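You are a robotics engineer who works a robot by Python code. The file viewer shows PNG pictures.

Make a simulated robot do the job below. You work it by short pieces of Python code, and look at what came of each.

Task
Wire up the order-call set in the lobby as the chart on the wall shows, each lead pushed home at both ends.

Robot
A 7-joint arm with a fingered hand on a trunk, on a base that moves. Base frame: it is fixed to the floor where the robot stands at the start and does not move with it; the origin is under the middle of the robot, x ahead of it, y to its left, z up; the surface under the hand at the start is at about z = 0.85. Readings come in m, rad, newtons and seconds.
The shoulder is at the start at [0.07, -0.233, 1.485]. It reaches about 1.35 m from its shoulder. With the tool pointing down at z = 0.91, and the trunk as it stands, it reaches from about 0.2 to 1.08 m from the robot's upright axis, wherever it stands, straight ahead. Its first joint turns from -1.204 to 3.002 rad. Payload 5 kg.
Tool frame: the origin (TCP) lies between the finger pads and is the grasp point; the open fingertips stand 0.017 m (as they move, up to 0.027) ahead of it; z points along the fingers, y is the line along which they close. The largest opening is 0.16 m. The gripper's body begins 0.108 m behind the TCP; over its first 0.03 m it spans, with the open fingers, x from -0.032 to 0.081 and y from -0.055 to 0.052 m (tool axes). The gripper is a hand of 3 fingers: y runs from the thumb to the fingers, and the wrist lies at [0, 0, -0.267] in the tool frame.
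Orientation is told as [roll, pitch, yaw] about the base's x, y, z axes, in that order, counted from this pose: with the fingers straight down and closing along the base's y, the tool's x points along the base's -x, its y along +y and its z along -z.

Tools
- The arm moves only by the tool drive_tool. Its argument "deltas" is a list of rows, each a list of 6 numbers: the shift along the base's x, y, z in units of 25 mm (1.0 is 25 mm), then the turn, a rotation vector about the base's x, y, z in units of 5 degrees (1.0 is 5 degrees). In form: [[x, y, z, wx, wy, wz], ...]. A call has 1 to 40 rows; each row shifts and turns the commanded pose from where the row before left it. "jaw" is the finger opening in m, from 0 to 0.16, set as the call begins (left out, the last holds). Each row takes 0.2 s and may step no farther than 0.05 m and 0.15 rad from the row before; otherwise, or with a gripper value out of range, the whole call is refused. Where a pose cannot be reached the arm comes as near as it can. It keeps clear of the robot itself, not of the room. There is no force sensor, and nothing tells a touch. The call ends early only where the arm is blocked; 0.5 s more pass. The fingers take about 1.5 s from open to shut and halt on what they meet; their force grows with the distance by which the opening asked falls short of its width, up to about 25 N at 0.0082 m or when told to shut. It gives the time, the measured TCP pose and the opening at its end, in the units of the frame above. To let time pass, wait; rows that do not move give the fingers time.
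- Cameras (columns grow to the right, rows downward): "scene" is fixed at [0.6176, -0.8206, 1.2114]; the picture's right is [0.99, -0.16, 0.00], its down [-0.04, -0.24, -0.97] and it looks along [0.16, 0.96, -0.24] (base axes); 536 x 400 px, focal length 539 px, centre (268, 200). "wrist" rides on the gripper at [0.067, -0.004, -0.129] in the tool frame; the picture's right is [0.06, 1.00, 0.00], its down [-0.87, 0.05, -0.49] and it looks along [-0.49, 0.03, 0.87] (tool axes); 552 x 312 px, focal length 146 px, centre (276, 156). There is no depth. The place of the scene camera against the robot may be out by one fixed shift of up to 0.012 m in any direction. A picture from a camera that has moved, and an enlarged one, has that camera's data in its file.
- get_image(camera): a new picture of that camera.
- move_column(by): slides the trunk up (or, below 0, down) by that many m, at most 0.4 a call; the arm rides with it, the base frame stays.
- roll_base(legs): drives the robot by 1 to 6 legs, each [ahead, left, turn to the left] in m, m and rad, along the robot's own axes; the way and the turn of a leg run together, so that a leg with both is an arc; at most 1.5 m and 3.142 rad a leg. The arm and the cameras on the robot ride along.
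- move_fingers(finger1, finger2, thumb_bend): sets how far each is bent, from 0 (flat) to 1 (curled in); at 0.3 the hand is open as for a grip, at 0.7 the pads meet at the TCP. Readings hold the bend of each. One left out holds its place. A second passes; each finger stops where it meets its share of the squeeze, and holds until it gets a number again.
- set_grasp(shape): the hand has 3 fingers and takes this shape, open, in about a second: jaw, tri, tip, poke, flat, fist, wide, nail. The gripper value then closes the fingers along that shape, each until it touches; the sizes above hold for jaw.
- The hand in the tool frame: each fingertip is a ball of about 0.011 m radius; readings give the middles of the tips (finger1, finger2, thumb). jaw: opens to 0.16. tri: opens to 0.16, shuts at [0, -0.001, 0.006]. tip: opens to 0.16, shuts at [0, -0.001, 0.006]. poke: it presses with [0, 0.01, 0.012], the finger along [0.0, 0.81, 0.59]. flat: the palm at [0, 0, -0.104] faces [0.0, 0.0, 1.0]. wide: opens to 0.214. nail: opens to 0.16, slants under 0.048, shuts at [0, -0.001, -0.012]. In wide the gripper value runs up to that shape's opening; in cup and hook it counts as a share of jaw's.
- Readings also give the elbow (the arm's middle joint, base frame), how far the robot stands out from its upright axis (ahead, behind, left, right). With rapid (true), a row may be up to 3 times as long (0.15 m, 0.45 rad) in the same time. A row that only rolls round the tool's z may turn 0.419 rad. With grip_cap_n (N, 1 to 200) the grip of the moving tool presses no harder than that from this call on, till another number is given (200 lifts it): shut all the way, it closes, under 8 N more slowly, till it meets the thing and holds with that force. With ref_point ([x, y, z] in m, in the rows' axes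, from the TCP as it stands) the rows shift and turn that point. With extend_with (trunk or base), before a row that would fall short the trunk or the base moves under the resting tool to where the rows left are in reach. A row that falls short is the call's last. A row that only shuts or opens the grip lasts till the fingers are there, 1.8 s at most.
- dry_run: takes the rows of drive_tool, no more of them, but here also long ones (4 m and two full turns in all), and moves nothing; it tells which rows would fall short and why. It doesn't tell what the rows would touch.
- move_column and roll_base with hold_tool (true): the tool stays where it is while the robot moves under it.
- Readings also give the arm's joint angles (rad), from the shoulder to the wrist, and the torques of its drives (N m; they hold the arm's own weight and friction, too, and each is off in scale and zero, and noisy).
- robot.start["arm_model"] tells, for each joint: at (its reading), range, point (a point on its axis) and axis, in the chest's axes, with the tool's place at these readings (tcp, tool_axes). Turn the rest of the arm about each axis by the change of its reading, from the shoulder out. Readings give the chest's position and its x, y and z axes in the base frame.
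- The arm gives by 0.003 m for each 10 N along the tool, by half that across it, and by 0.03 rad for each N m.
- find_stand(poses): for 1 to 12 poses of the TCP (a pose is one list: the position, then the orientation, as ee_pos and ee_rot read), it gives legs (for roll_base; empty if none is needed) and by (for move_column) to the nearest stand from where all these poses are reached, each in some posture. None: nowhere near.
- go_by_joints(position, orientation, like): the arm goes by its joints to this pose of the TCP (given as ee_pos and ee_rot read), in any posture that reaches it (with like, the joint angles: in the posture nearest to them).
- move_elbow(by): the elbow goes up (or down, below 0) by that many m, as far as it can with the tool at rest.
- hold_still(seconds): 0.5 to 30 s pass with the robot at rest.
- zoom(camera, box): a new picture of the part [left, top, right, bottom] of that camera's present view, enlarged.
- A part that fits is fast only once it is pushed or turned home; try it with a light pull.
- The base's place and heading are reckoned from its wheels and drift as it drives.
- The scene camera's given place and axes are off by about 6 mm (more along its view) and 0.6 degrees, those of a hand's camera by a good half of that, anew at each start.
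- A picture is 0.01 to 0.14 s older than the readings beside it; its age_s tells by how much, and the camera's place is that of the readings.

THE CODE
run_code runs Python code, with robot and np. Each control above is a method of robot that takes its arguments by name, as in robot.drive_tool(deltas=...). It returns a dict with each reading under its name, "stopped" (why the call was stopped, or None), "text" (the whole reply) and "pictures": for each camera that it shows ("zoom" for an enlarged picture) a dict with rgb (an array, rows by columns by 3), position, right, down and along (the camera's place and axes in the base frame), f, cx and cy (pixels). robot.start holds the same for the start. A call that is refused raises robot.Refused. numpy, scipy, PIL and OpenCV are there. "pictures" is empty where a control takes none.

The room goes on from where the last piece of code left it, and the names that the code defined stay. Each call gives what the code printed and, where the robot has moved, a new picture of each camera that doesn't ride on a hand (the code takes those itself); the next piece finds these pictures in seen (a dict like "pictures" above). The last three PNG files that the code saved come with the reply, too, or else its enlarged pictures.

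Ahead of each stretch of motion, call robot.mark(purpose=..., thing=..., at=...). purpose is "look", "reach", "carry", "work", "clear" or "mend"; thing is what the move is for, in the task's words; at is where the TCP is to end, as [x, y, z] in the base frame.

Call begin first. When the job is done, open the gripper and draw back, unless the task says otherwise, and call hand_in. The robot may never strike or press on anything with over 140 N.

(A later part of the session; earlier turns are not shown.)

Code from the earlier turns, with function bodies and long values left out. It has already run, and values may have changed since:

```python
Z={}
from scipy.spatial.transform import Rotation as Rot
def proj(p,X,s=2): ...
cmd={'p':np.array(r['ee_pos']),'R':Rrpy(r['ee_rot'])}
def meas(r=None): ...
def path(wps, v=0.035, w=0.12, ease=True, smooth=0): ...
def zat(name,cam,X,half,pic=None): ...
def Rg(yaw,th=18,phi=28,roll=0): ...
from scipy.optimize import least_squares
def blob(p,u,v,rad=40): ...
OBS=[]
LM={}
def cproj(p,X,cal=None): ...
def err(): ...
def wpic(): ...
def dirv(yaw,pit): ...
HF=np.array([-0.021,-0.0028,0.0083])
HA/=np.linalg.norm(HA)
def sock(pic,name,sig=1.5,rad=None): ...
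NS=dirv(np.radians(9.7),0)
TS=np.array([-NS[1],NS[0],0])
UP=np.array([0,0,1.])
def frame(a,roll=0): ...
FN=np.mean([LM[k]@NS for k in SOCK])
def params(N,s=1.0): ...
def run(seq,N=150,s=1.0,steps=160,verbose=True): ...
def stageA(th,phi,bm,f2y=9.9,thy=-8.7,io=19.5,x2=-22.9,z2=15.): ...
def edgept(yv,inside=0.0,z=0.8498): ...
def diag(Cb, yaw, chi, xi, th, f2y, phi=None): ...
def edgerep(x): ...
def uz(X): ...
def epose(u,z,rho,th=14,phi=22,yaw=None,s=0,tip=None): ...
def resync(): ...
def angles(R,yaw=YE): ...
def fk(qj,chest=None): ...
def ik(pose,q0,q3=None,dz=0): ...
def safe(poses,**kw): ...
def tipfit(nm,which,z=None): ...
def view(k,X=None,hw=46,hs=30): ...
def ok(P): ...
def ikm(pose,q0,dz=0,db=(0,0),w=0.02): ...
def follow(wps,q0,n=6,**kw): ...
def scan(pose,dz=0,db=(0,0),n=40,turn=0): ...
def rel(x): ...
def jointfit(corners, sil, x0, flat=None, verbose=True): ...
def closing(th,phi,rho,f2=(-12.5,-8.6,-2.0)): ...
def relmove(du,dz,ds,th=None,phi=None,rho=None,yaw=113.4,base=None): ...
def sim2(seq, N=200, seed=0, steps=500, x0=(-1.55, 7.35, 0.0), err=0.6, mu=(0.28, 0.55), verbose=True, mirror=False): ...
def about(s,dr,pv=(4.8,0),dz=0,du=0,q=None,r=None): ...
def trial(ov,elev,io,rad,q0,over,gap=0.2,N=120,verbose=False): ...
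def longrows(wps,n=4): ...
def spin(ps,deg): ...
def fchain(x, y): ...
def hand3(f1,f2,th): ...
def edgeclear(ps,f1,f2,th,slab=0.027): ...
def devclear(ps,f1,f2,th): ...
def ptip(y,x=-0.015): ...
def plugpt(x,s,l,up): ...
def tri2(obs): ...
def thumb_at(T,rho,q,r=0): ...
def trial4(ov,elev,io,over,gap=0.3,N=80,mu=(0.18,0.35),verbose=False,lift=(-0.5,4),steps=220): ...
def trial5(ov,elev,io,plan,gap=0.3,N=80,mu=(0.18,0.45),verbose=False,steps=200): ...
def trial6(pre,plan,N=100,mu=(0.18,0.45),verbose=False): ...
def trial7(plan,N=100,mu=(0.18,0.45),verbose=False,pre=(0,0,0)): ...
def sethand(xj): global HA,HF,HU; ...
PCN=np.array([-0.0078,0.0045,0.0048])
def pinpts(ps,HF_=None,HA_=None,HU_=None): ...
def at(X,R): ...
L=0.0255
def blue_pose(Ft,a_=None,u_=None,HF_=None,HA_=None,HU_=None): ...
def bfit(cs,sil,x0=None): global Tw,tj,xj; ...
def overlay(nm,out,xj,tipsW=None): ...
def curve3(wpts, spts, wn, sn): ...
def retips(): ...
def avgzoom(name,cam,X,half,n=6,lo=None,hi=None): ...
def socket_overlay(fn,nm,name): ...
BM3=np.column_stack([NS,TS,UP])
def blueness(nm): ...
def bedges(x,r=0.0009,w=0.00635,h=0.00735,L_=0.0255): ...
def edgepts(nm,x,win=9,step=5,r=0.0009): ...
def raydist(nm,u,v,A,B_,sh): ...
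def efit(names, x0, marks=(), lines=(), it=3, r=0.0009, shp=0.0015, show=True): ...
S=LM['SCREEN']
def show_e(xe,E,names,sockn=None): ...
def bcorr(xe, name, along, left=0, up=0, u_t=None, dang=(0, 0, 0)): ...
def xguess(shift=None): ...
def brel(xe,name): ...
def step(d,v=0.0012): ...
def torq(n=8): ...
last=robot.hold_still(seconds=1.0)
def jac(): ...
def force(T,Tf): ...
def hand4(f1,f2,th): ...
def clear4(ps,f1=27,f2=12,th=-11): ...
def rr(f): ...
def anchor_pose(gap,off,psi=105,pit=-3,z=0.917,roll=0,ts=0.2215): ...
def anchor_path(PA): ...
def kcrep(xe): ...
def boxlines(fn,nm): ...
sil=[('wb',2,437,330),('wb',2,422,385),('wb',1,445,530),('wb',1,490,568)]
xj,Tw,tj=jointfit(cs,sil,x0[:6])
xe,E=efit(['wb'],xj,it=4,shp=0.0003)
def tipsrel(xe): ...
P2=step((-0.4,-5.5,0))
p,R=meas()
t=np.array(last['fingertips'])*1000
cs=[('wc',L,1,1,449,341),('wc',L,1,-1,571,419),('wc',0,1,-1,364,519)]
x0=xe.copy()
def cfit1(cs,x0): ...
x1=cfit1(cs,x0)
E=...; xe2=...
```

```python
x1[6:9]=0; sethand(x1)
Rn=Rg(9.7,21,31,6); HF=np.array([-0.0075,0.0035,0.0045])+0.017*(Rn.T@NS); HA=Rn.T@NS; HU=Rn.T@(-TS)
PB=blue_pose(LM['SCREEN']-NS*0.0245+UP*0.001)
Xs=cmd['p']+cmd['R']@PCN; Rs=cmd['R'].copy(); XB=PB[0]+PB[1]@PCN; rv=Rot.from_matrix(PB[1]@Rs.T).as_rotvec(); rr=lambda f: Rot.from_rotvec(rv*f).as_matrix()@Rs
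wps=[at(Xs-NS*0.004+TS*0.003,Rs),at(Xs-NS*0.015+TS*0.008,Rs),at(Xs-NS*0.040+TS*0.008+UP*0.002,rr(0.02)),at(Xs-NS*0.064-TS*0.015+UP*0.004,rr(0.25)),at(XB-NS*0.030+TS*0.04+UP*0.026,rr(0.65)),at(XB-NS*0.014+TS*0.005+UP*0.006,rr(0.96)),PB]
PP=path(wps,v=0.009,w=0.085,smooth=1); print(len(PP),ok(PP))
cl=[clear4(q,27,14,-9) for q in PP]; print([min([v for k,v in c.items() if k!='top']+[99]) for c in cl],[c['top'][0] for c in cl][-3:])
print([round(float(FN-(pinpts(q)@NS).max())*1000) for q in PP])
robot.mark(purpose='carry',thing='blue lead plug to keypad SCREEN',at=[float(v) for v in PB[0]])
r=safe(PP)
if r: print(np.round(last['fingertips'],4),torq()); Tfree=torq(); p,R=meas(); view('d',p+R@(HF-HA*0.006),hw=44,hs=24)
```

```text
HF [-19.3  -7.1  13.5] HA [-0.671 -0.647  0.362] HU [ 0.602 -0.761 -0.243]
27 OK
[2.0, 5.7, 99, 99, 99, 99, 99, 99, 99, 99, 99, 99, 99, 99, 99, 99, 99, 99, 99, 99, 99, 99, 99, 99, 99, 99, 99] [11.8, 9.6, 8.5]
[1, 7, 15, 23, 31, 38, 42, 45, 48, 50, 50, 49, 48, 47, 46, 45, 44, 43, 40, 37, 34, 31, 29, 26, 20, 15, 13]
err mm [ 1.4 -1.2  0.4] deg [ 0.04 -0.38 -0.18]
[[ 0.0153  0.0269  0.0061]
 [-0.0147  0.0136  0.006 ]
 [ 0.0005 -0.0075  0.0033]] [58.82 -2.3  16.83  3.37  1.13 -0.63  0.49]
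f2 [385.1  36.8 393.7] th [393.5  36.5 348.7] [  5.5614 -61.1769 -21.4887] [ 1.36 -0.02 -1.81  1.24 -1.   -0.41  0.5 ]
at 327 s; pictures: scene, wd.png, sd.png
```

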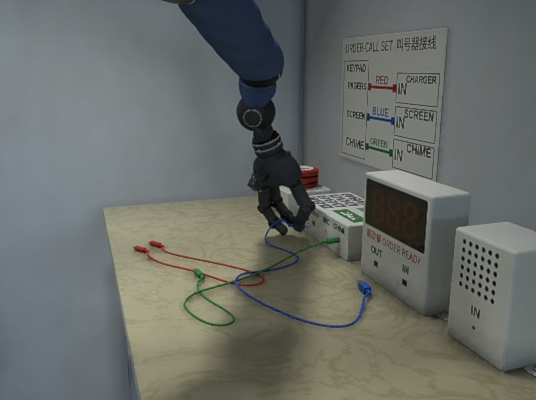

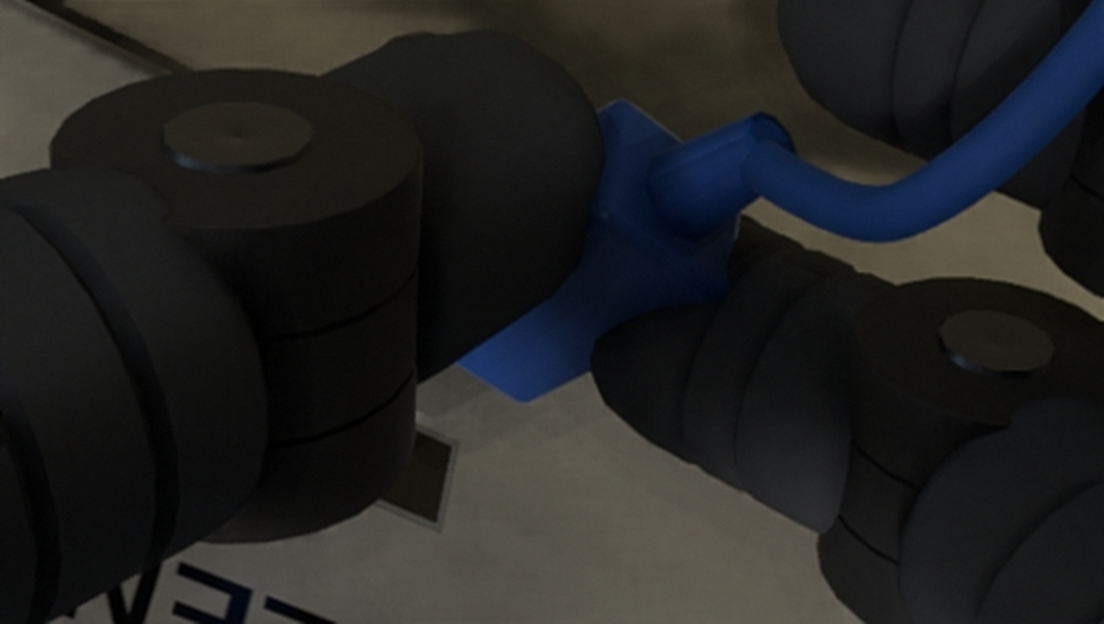

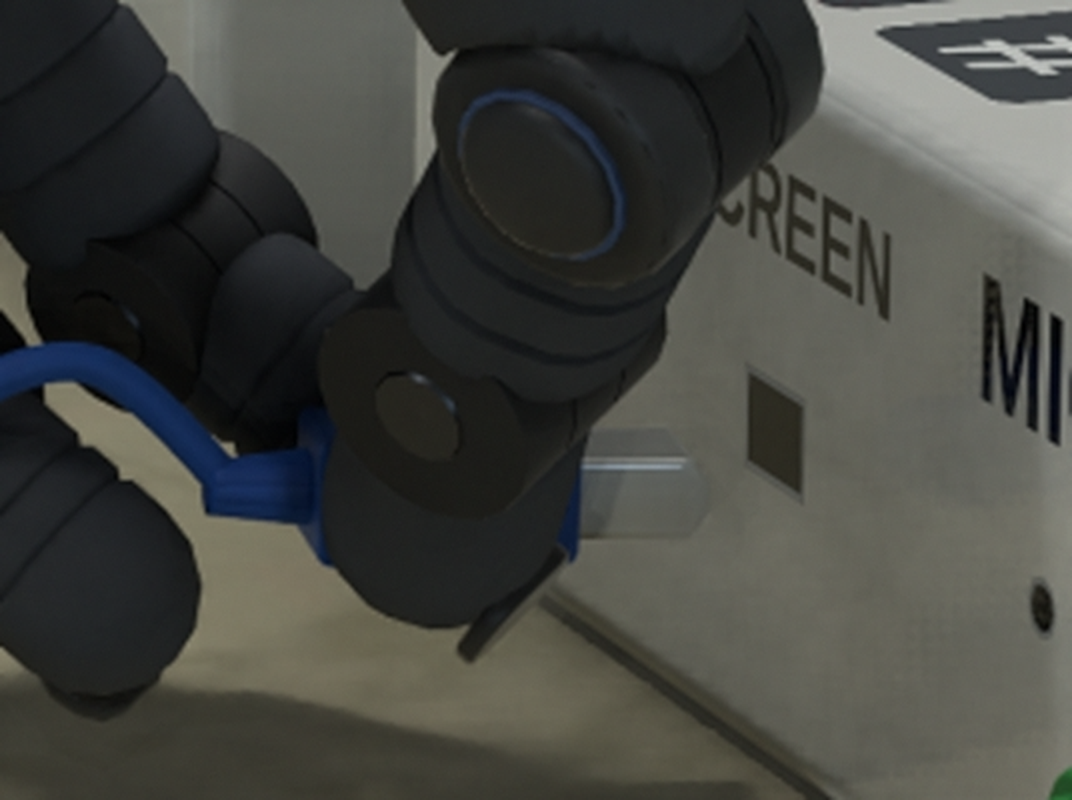

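```python
xe[6:9]=0; x0=xguess()
cs=[('wd',L,-1,1,617,98),('wd',L,1,1,603,213),('wd',0,1,-1,523,402),('sd',L,1,-1,299,411),('sd',L,-1,1,328,563),('sd',0,-1,1,577,560)]
sil=[('wd',2,570,70),('wd',2,604,140),('wd',1,592,360),('wd',1,640,440),('sd',2,322,510),('sd',2,355,595),('sd',2,440,629)]
xj,Tw,tj=jointfit(cs,sil,x0[:6])
def pinedge(i,j,ins=0.00012): return lambda F,a,n,u:(F+n*i*(0.004-ins)+u*j*(0.006-ins),F+a*0.01+n*i*(0.004-ins)+u*j*(0.006-ins))
lines=[('sd',pinedge(-1,1),590,538),('sd',pinedge(-1,1),680,538),('sd',pinedge(1,-1),595,429.5),('sd',pinedge(1,-1),660,428.5)]
marks=[('wd',S+TS*0.0064+UP*0.0044,437,522),('wd',S+TS*0.0064-UP*0.0044,452,444)]
xe,E=efit(['wd','sd'],xj,marks,lines,it=4); brel(xe,'SCREEN'); show_e(xe,E,['wd','sd'],'SCREEN'); sethand(xe); tipsrel(xe)
```

```text
plug [403.3  33.6 374.1] [-0.9 -1.8 86.7] hand shift [-0.5  0.1 -1. ] tips [[-15.6, 14.1, 4.8], [-0.6, -7.4, 3.3]] rms 0.66
f2 uz [387.3  37.7 389.2] left/up/behind [  4.2 -11.6  18.5]
th uz [385.2  35.7 363. ] left/up/behind [ 0.7 14.3 15.8]
chi 117 gap -5.7 | xi 136 gap -1.7 | iota 82.5 | th_eff 21.7
  s 0 [[404.8, 39.6], [404.3, 26.9], [401.7, 27.7]] (BL,BR,TR)
  s 0.0128 [[392.3, 40.0], [391.7, 27.3], [389.1, 28.1]] (BL,BR,TR)
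  s 0.0255 [[379.8, 40.4], [379.3, 27.7], [376.6, 28.5]] (BL,BR,TR)
n 77 rms 0.36 ang [-1.9 -1.5 89.1] +- [0.6 0.4 0.7] shift [-1.3 -1.3 -0.5]
{('wd', (1, -1, 1), (1, -1, -1)): (14, -0.0), ('wd', (1, -1, -1), (1, 1, -1)): (3, 0.2), ('wd', (1, 1, -1), (0, 1, -1)): (14, -0.1), ('wd', (0, 1, -1), (0, 1, 1)): (15, 0.0), ('wd', (0, -1, 1), (1, -1, 1)): (4, -0.2), ('sd', (1, -1, 1), (1, -1, -1)): (8, -0.0), ('sd', (1, -1, -1), (1, 1, -1)): (2, 0.9), ('sd', (1, 1, -1), (0, 1, -1)): (1, -0.5), ('sd', (0, 1, 1), (0, -1, 1)): (15, 0.1), ('sd', (0, -1, 1), (1, -1, 1)): (1, 0.4)} [-0.4  0.6 -0.1 -0.3 -0.1 -1.4  0.1  1.7 -0.8 -0.9 -0.3]
tip rel [-11.74  -6.78  -2.02] front [-23.98  -4.27  -1.69] yaw err -11.6
HF [-19.9  -6.3  13.3] HA [-0.677 -0.64   0.362] HU [ 0.623 -0.761 -0.181]
f1 n/u/s [-10.6  -2.   47.7]
f2 n/u/s [  2.6 -10.5  18.9]
th n/u/s [ 1.3 15.5 16.7]
at 327 s; pictures: a.png, b.png
```

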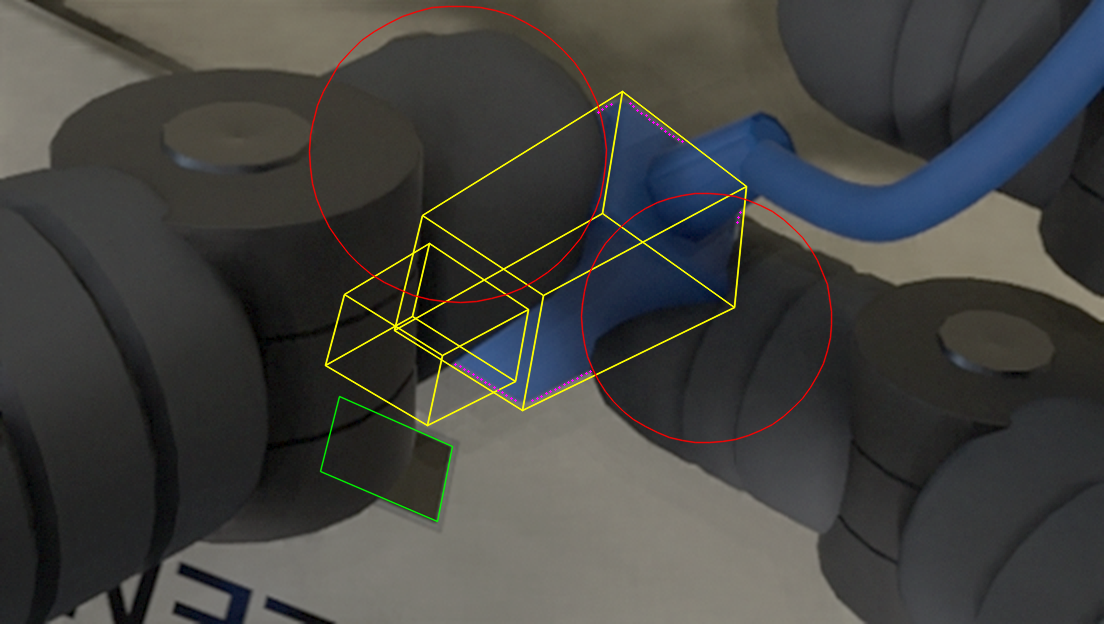

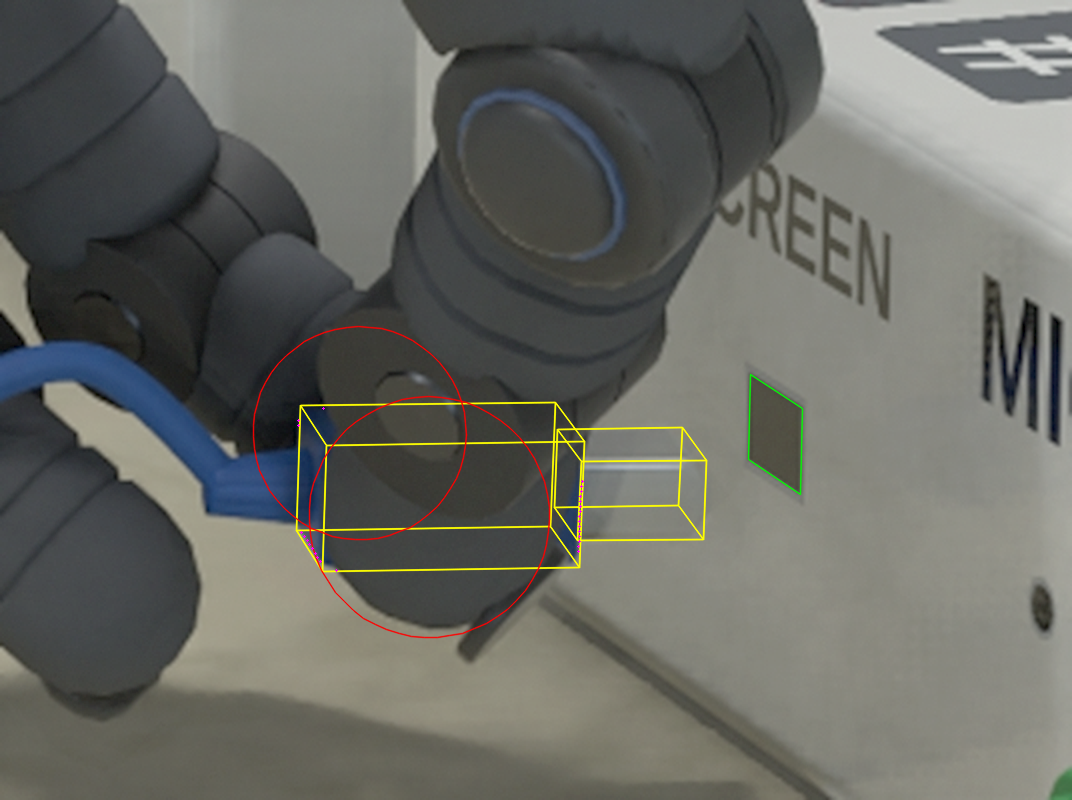

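```python
for pit in(0,4,7):
  for yw in(0,-3,-5):
    out=[]
    for al in(7,10):
        P=bcorr(xe,'SCREEN',al,dang=(0,-pit,yw)); c=clear4((P[0]+err()+xe[6:9],P[1]),27,13.6,-7.5); k=min((k for k in c if k!='top'),key=lambda k:c[k],default=None); out.append((al,k,c.get(k),c['top'][0]))
    print(pit,yw,angles(P[1],9.7),out)
```

```text
0 0 [20.8349 43.5032 11.1917] [(7, 'keypad:th2', 3.1, 8.9), (10, 'keypad:th2', 0.5, 8.9)]
0 -3 [21.3881 40.3424 10.0529] [(7, 'keypad:th2', 5.5, 8.9), (10, 'keypad:th2', 2.8, 8.9)]
0 -5 [21.7238 38.2225  9.274 ] [(7, 'keypad:thK1', 7.1, 8.9), (10, 'keypad:thK1', 4.1, 8.9)]
4 0 [24.7567 44.3575 11.5229] [(7, 'keypad:th2', 5.5, 4.8), (10, 'keypad:th2', 2.6, 4.8)]
4 -3 [25.3239 41.1086 10.2521] [(7, 'keypad:thN', 7.7, 4.8), (10, 'keypad:thN', 4.7, 4.8)]
4 -5 [25.6663 38.9274  9.3829] [(7, None, None, 4.8), (10, 'keypad:thN', 5.1, 4.8)]
7 0 [27.6947 45.034  11.8219] [(7, 'keypad:thN', 6.4, 1.8), (10, 'keypad:thN', 3.4, 1.8)]
7 -3 [28.2743 41.7093 10.4446] [(7, 'keypad:thN', 7.1, 1.8), (10, 'keypad:thN', 4.1, 1.8)]
7 -5 [28.6226 39.4751  9.5021] [(7, 'keypad:thN', 7.5, 1.8), (10, 'keypad:thN', 4.5, 1.8)]
at 327 s; pictures: none, as the robot has not moved
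```

```python
P=bcorr(xe,'SCREEN',-3.0,dang=(0,-1,-2.5)); print(angles(P[1],9.7),np.round((P[0]-cmd['p'])@BM3*1000,1))
robot.mark(purpose='carry',thing='blue lead plug to keypad SCREEN',at=[float(v) for v in P[0]])
r=safe(path([P],v=0.0025,w=0.04)); print(np.round(last['fingertips'],4),torq()); Tfree=torq()
p,R=meas(); view('e',p+R@(HF-HA*0.004),hw=44,hs=24)
```

```text
[22.2836 41.0627 10.2947] [9.5 1.1 0.3]
err mm [ 1.1 -1.3 -0.7] deg [-0.2   0.21 -0.02]
[[ 0.0153  0.0269  0.0061]
 [-0.0147  0.0136  0.006 ]
 [ 0.0005 -0.0075  0.0033]] [59.78 -3.22 16.57 -0.16  1.66 -0.25  0.29]
f2 [390.3  36.3 395.2] th [405.8  36.  352.2] [  9.4144 -52.6924 -22.3391] [ 1.37  0.01 -1.84  1.25 -0.91 -0.37  0.32]
at 329 s; pictures: scene, we.png, se.png
```

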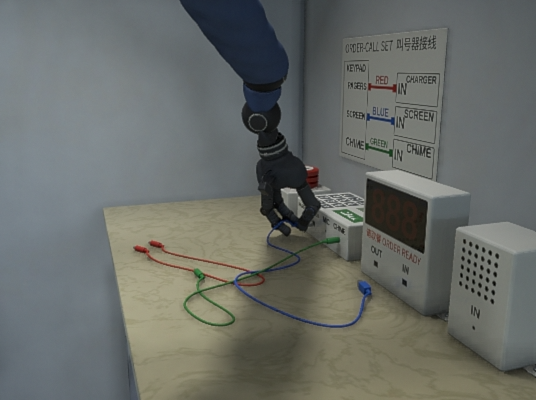

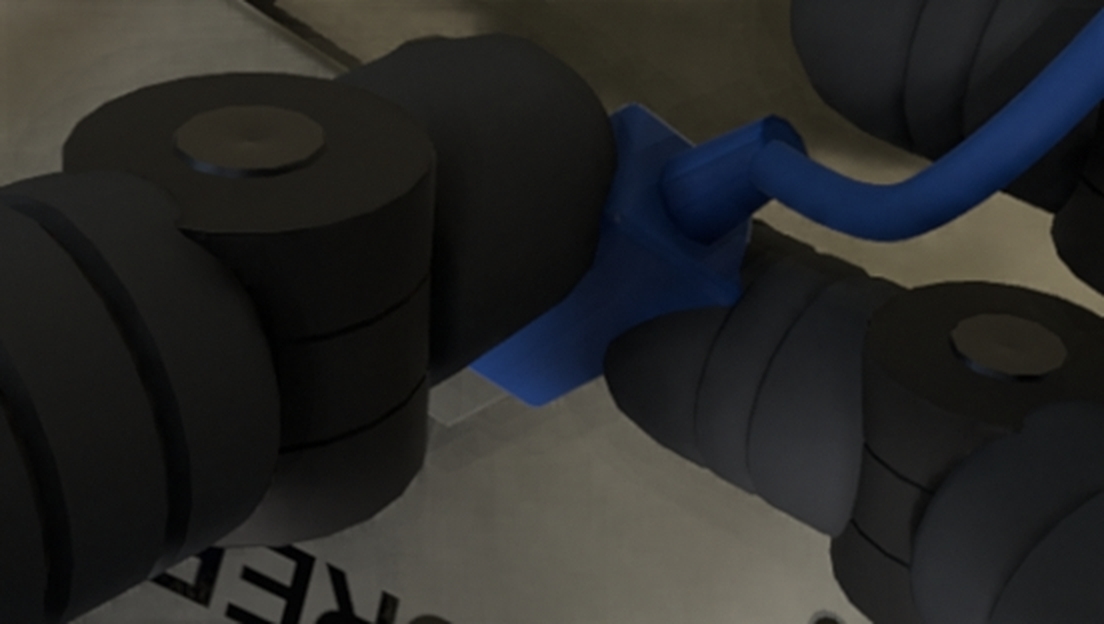

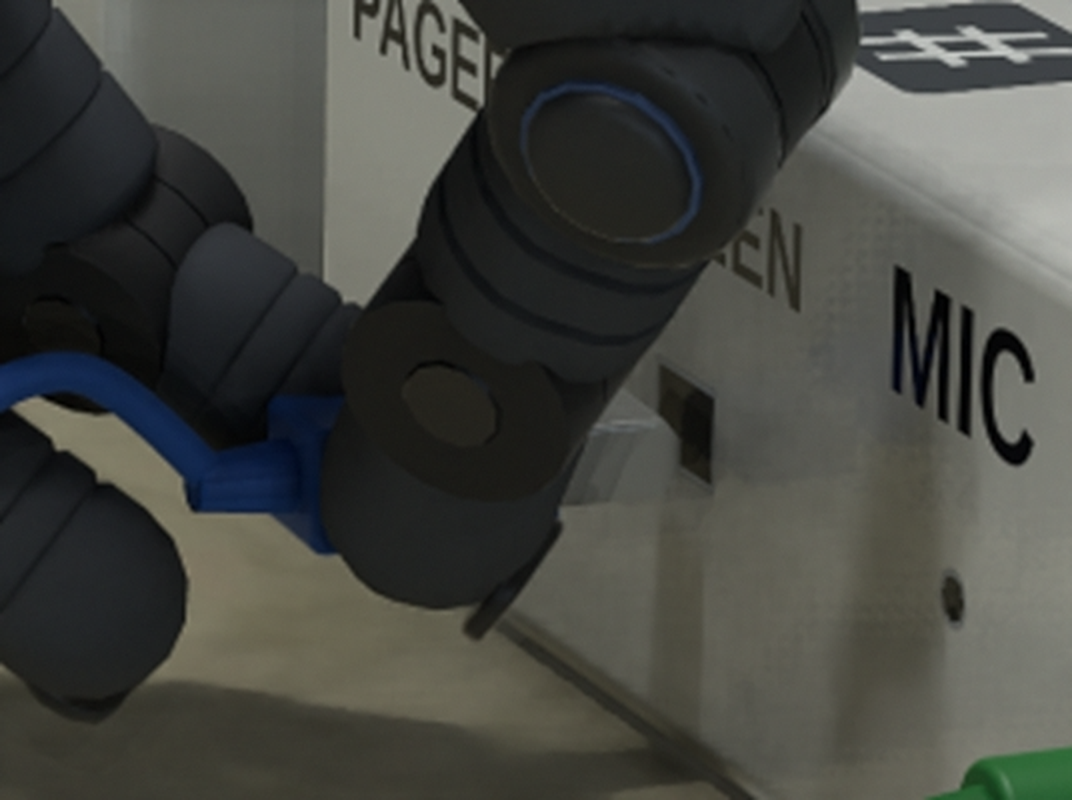

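```python
pw=wpic(); zat('wP','wrist',LM['PAGERS'],30,pw); zat('wM','wrist',LM['MIC'],60,pw)
print(cproj(Z['wP'],LM['PAGERS']),cproj(Z['wM'],LM['MIC']),cproj(Z['se'],LM['MIC']))
avgzoom('sp2','scene',S-NS*0.006,12,n=4,lo=20,hi=130)
```

```text
[521.7825 314.663 ] [518.4691 303.3929] [952.95   599.4496]
at 329 s; pictures: wP.png, wM.png, sp2.png
```

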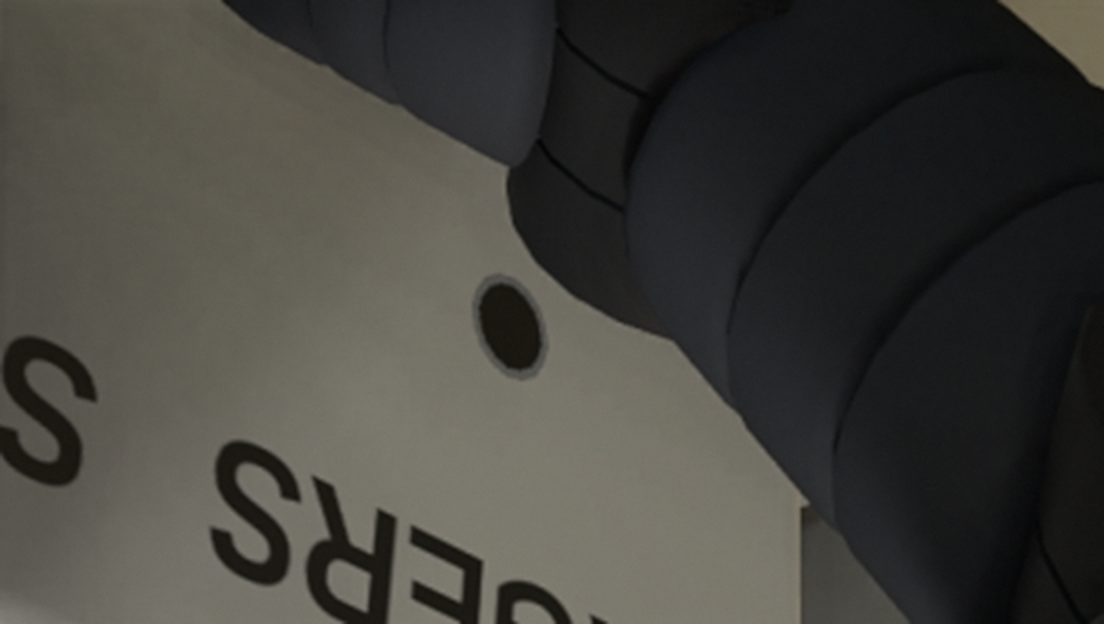

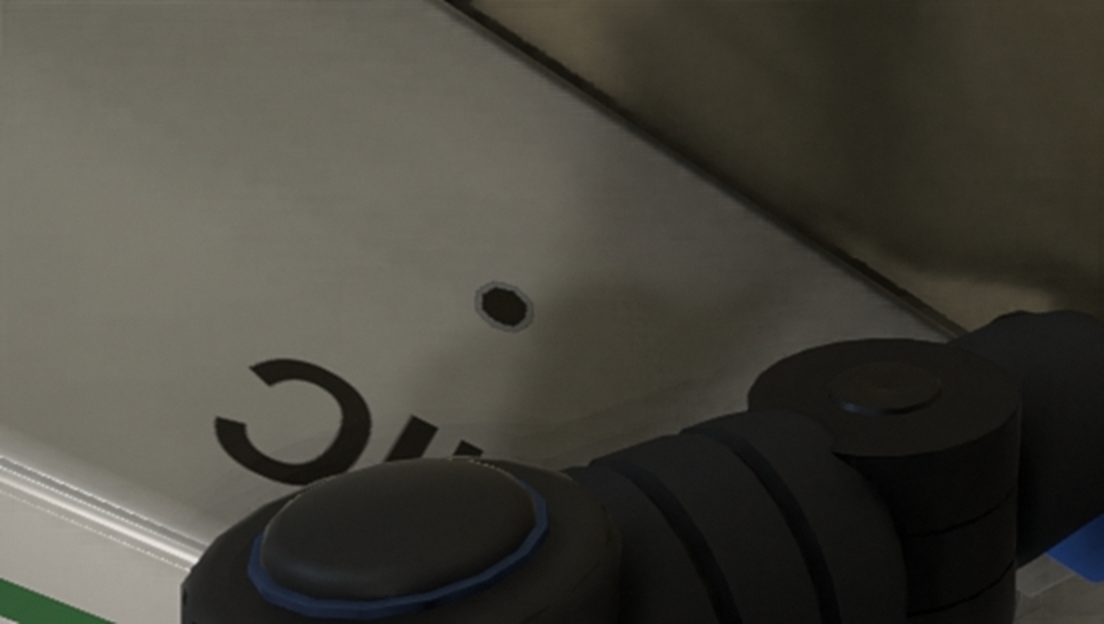

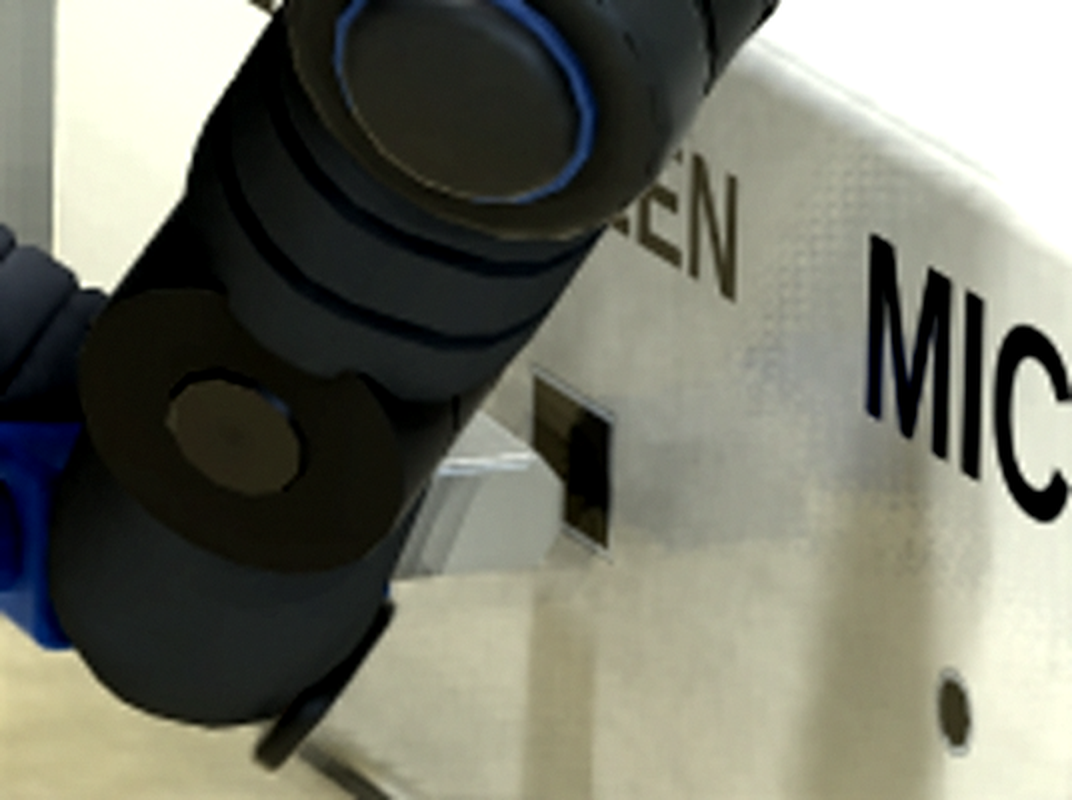

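```python
print(blob(Z['wP'],511,327,90),blob(Z['wM'],504,306,50))
marks=[('wP',LM['PAGERS'],511,327),('wM',LM['MIC'],504,306.5)]
lines=[('se',pinedge(-1,1),570,505.5),('se',pinedge(-1,1),655,498.5),('we',pinedge(1,-1),450,423.5),('we',pinedge(1,-1),503,397)]
x0=xguess(); xe,E=efit(['we','se'],x0,marks,lines,it=4); brel(xe,'SCREEN'); show_e(xe,E,['we','se'],'SCREEN'); sethand(xe); tipsrel(xe)
```

```text
(np.float64(510.25065231964527), np.float64(326.7941179503928)) (np.float64(504.6923701350177), np.float64(306.96480280055556))
n 94 rms 0.49 ang [ 8.3  0.1 90.1] +- [0.4 0.3 0.7] shift [-0.2  1.  -1.4]
{('we', (1, -1, 1), (1, -1, -1)): (15, 0.0), ('we', (1, -1, -1), (1, 1, -1)): (17, -0.2), ('we', (1, 1, -1), (0, 1, -1)): (15, -0.2), ('we', (0, 1, -1), (0, 1, 1)): (15, 0.0), ('we', (0, -1, 1), (1, -1, 1)): (4, -1.1), ('se', (1, -1, 1), (1, -1, -1)): (11, -0.3), ('se', (1, -1, -1), (1, 1, -1)): (7, 0.6), ('se', (1, 1, -1), (0, 1, -1)): (7, -0.6), ('se', (0, -1, 1), (1, -1, 1)): (3, -0.1)} [-0.6  0.3  0.2 -0.6 -0.2 -0.5 -0.1  1.3 -0.2  0.6 -0.9]
tip rel [-3.24  0.44 -1.63] front [-15.73   0.75  -1.67] yaw err -1.4
HF [-18.2  -7.   11.7] HA [-0.686 -0.627  0.369] HU [ 0.614 -0.771 -0.17 ]
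f1 n/u/s [-11.7  -4.6  46.4]
f2 n/u/s [  1.6 -12.8  17.5]
th n/u/s [ 0.4 13.3 15.7]
at 329 s; pictures: a.png, b.png
```

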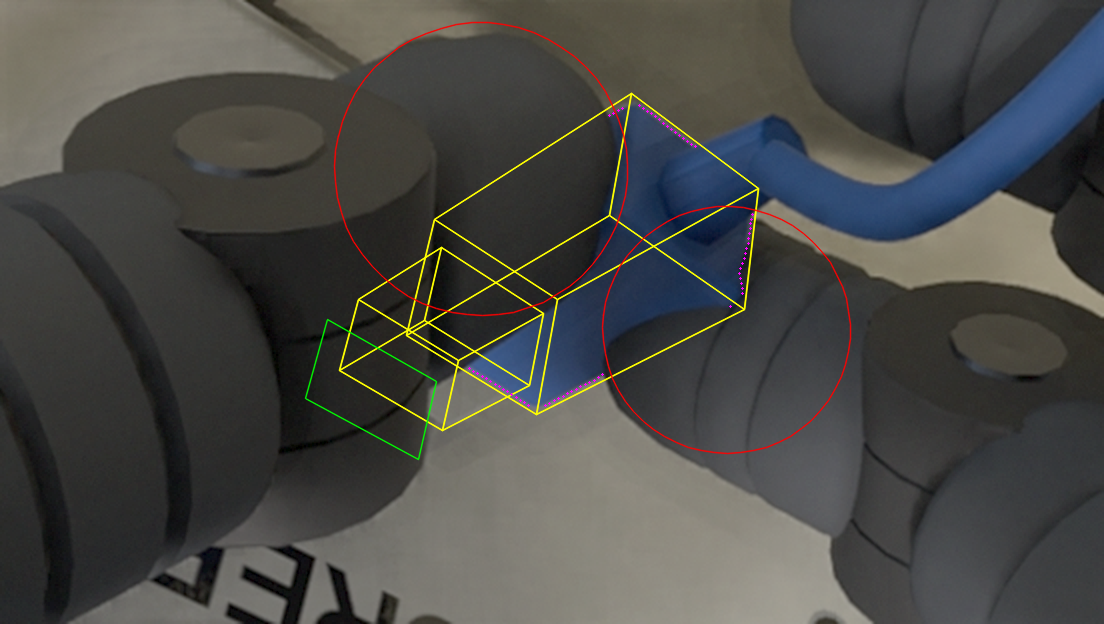

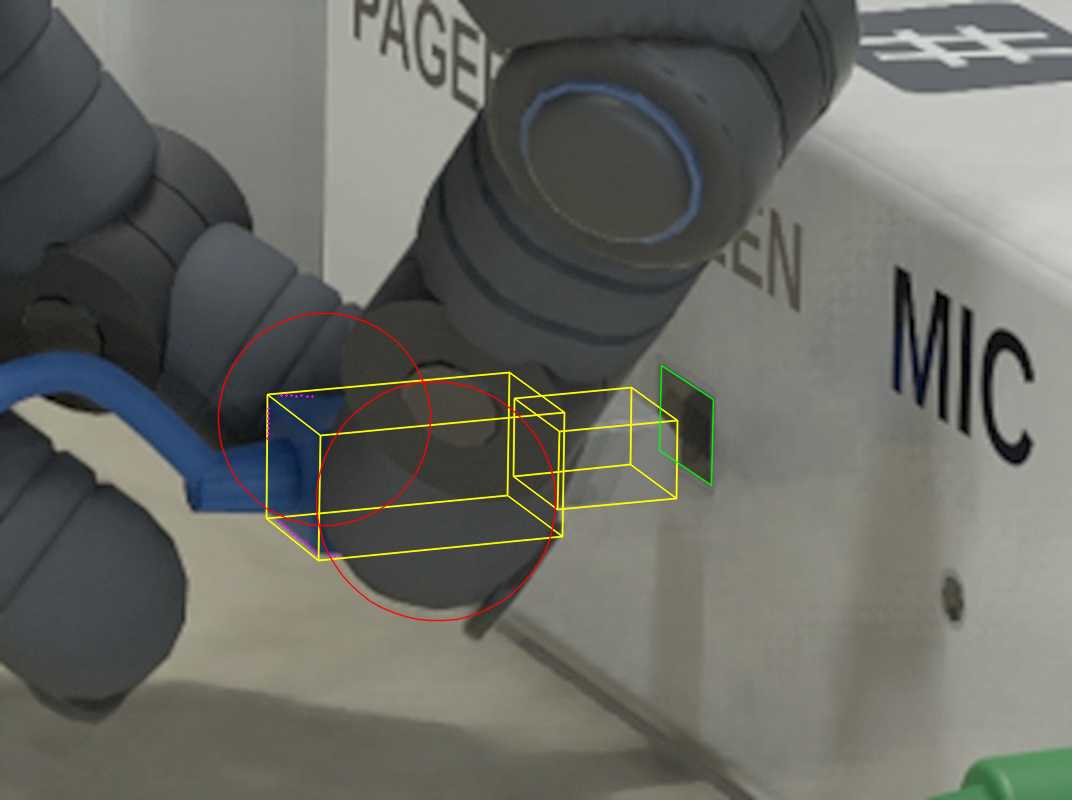

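```python
P1=step((1.0,-0.4,1.6)); P2=step((5.8,-0.4,1.7))
robot.mark(purpose='work',thing='blue lead plug into keypad SCREEN',at=[float(v) for v in step((14,-0.4,1.7))[0]])
r=safe(path([P1,P2],v=0.0013)); J=jac(); print(np.round(last['fingertips'],4),torq(),force(torq(),Tfree))
def bview(k):
    p,R=meas(); view(k,p+R@(HF-HA*0.004),hw=44,hs=24)
def wmarks(names=('PAGERS','MIC')):
    pw=wpic(); out=[]
    for i,nme in enumerate(names):
        k='wL%d'%i; z=robot.zoom(camera='wrist',box=[float(v) for v in np.r_[proj(pw,LM[nme],1)-np.array([20,11.3]),proj(pw,LM[nme],1)+np.array([20,11.3])]])['pictures']['zoom']; Z[k]=z
        n0=len(OBS); sock(k,nme); o=OBS.pop(); out.append((k,LM[nme],o[2],o[3]))
    return out
marks=wmarks(); bview('f')
x0=xguess(); xe,E=efit(['wf','sf'],x0,marks,it=4,show=False); brel(xe,'SCREEN'); tipsrel(xe)
```

```text
err mm [ 0.4 -1.3  0.6] deg [-0.2   0.21 -0.02]
[[ 0.0153  0.0269  0.0061]
 [-0.0147  0.0136  0.006 ]
 [ 0.0005 -0.0075  0.0033]] [59.19 -1.31 17.35  0.11  1.74 -0.61  0.19] (array([ 0.8, -0.5,  0.6]), array([1.1, 0.8, 1.8]))
PAGERS pred 504.9 313.9 found [511.4 239.5]
MIC pred 451.6 286.1 found [449.  279.3]
f2 [395.5  39.3 395. ] th [411.  39. 352.] [  9.4144 -52.6924 -22.3391] [ 1.37  0.   -1.84  1.24 -0.91 -0.36  0.32]
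n 78 rms 7.74 ang [10.6 -3.  88.5] +- [1.6 1.7 0.9] shift [0.2 0.2 0. ]
tip rel [ 2.06  0.79 -0.8 ] front [-10.42   0.59  -0.14] yaw err 0.9
f1 n/u/s [-11.2  -5.9  45.4]
f2 n/u/s [  3.9 -12.5  17. ]
th n/u/s [ 2.  13.6 16.2]
at 331 s; pictures: scene, wf.png, sf.png
```

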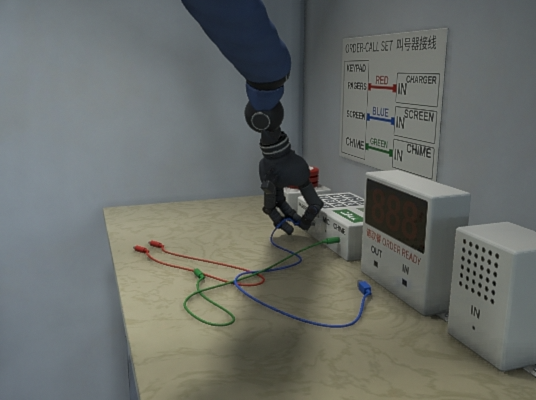

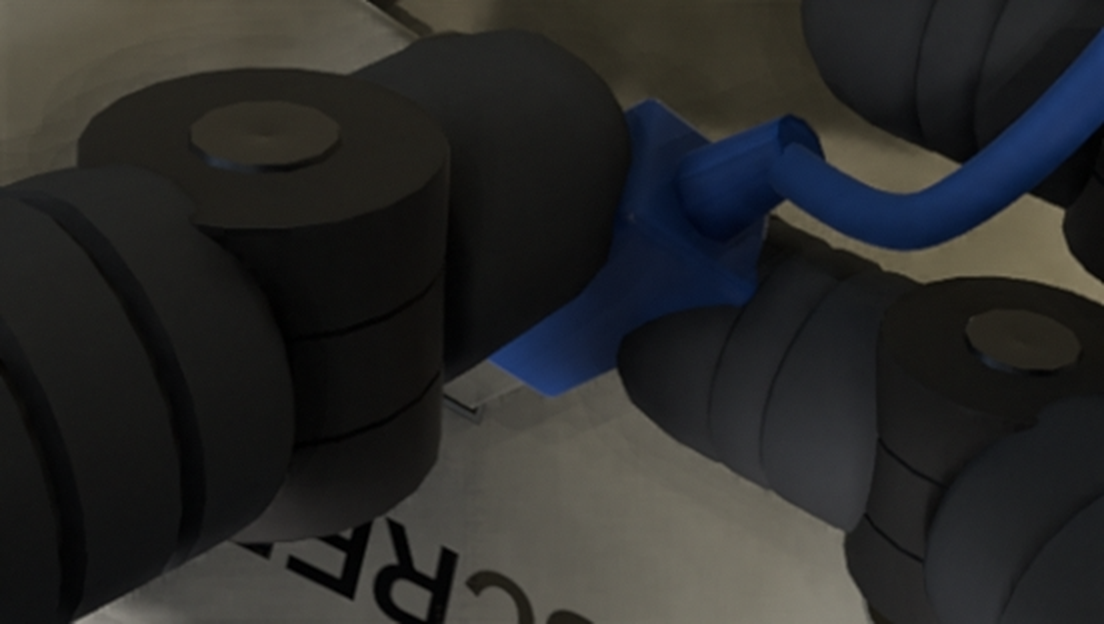

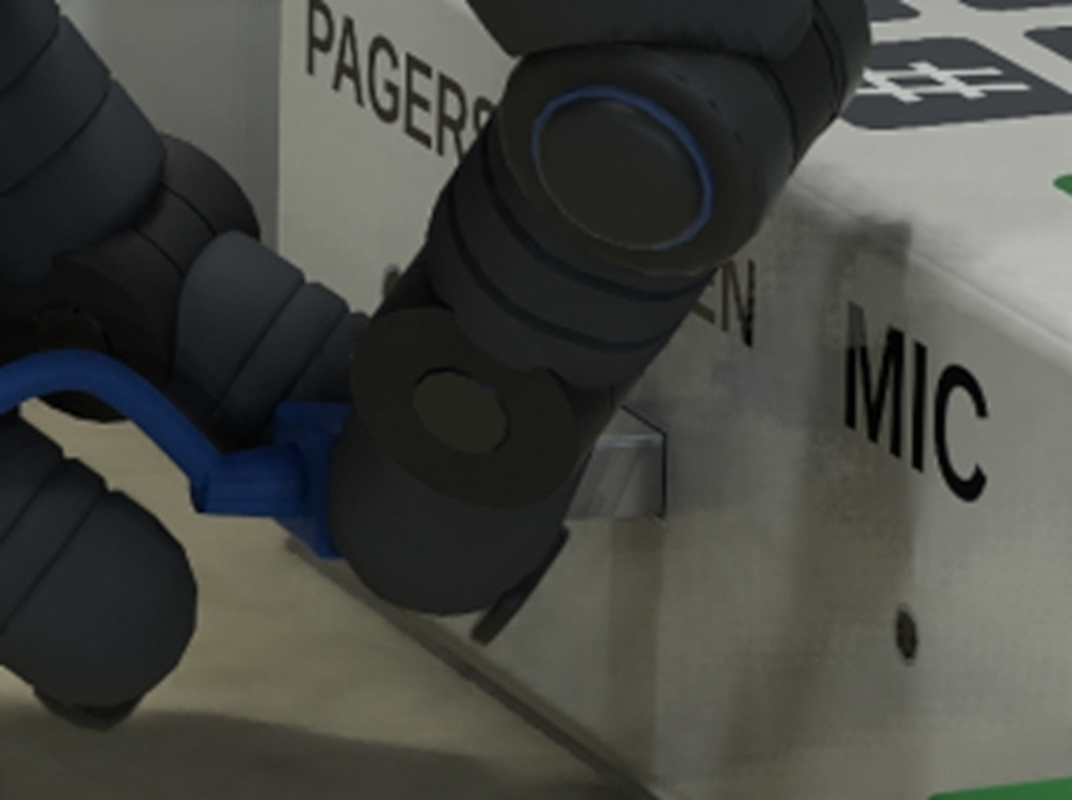

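```python
PP=[step((4.5,0,-0.7)),step((9,0,-0.8))]
r=safe(PP); J=jac(); print(np.round(last['fingertips'],4),torq(),force(torq(),Tfree))
bview('g')
try:
    x0=xguess(); xe2,E=efit(['wg','sg'],x0,it=4,show=False); brel(xe2,'SCREEN'); tipsrel(xe2)
except Exception as ex: print(ex)
```

```text
err mm [-1.7 -1.7  1.5] deg [-0.16  0.17 -0.02]
[[ 0.0153  0.0269  0.0061]
 [-0.0143  0.0149  0.0075]
 [ 0.0003 -0.006   0.002 ]] [63.49 -1.66 17.51 -2.52  3.15 -1.79  0.43] (array([ 7.7,  1. , -0.8]), array([1.1, 0.8, 1.8]))
f2 [402.3  39.4 395. ] th [417.8  39.1 351.9] [  9.4488 -52.7067 -22.3849] [ 1.37 -0.   -1.83  1.22 -0.9  -0.34  0.3 ]
n 1 rms 0.00 ang [ 30.5 -24.   98.1] +- [4.8063e+08 6.7972e+08 0.0000e+00] shift [-0.  0. -0.]
tip rel [ 12.45 -26.43  25.  ] front [  1.78 -30.48  30.09] yaw err 20.8
f1 n/u/s [-57.1 -44.1  16.6]
f2 n/u/s [-34.2 -45.1  -5.7]
th n/u/s [-32.9 -20.6   3. ]
at 331 s; pictures: scene, wg.png, sg.png
```

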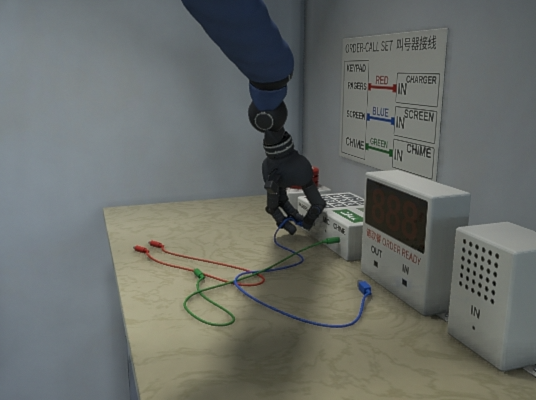

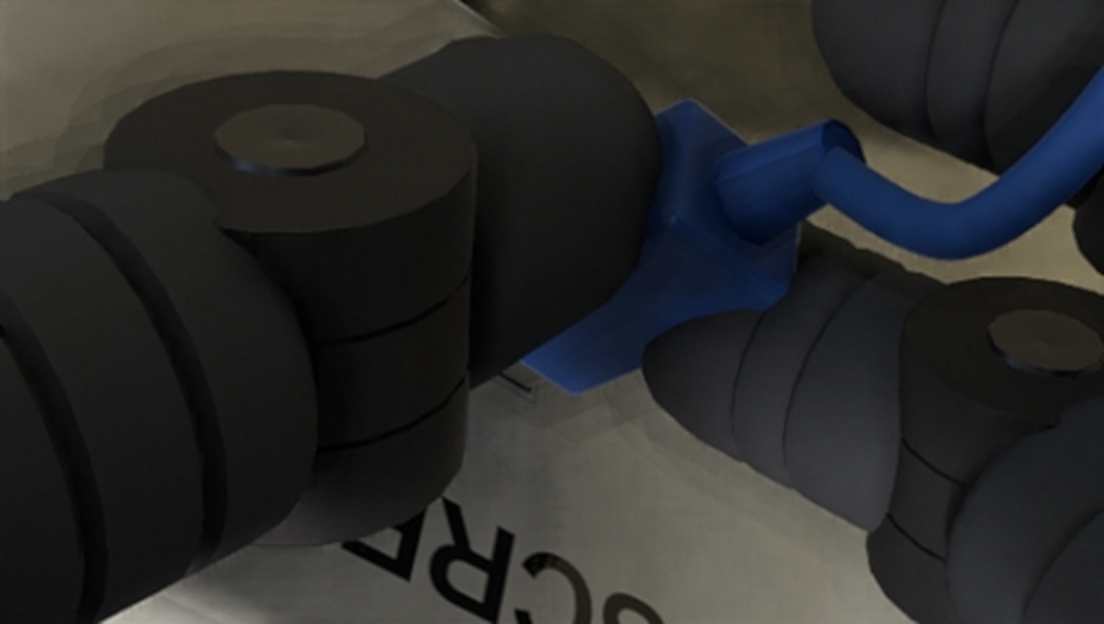

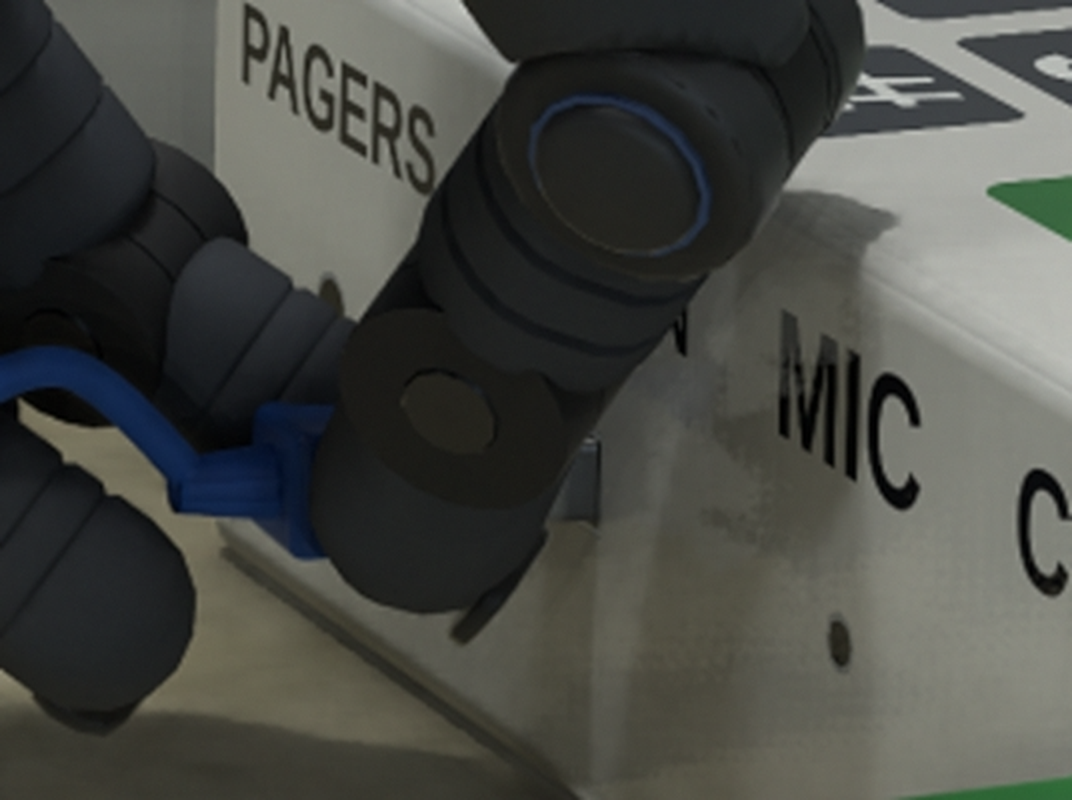

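```python
x0=xe.copy(); x0[:3]=S-NS*0.0053; x0[3:6]=np.radians([9,-1,90]); x0[6:9]=0
marks=[('wg',S+TS*0.0064+UP*0.0044,529,394)]
xe,E=efit(['wg','sg'],x0,marks,it=4); brel(xe,'SCREEN'); tipsrel(xe); show_e(xe,E,['wg','sg'],'SCREEN'); sethand(xe)
p,R=meas(); p=p+xe[6:9]; print(clear4((p,R),27,15,-6))
def turn(ps,rv_deg,d=(0,0,0),piv=None):
    dR=Rot.from_rotvec(BM3@np.radians(rv_deg)).as_matrix(); arm=ps[1]@(PCN if piv is None else piv); return (ps[0]+arm-dR@arm+BM3@np.array(d)/1000,dR@ps[1])
for yw,th_ in((0,0),(-5,3),(-8,3)): print(yw,th_,clear4(turn((p,R),(0,-th_,yw),(6.5,0,0)),27,15,-6))
```

```text
n 65 rms 0.46 ang [-0.2 -1.1 80.7] +- [2.6 0.8 2.3] shift [-0.3 -0.9  0.1]
{('wg', (1, -1, 1), (1, -1, -1)): (18, -0.1), ('wg', (1, 1, -1), (0, 1, -1)): (16, 0.0), ('wg', (0, 1, -1), (0, 1, 1)): (4, 0.1), ('sg', (1, -1, 1), (1, -1, -1)): (7, -0.2), ('sg', (1, -1, -1), (1, 1, -1)): (6, 0.2), ('sg', (1, 1, -1), (0, 1, -1)): (14, -0.1)} [-0.2  0.2 -0.2 -0.6  0.1]
tip rel [ 4.36 -7.48  1.79] front [-7.95 -5.34  2.04] yaw err -9.9
f1 n/u/s [-11.3  -4.2  43.2]
f2 n/u/s [  2.9 -15.3  16.8]
th n/u/s [ 0.4 10.2 11.9]
HF [-12.8  -7.7  10.4] HA [-0.579 -0.731  0.361] HU [ 0.632 -0.682 -0.368]
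{'keypad:thN': 6.3, 'keypad:thK1': 4.5, 'keypad:th2': 4.2, 'top': (10.4, 'f1N')}
0 0 {'keypad:th1': 1.9, 'keypad:thN': -0.2, 'keypad:f2N': 5.3, 'keypad:f2a': 5.5, 'keypad:thK1': 0.0, 'keypad:th2': -2.3, 'keypad:th3': 4.8, 'top': (10.4, 'f1N')}
-5 3 {'keypad:th1': 3.5, 'keypad:thN': 0.4, 'keypad:f2N': 3.2, 'keypad:f2a': 4.4, 'keypad:thK1': 1.2, 'keypad:th2': 3.2, 'top': (9.0, 'f1N')}
-8 3 {'keypad:th1': 4.2, 'keypad:thN': 1.2, 'keypad:f2N': 2.3, 'keypad:f2a': 3.7, 'keypad:thK1': 2.5, 'keypad:th2': 5.4, 'top': (9.0, 'f1N')}
at 331 s; pictures: a.png, b.png
```

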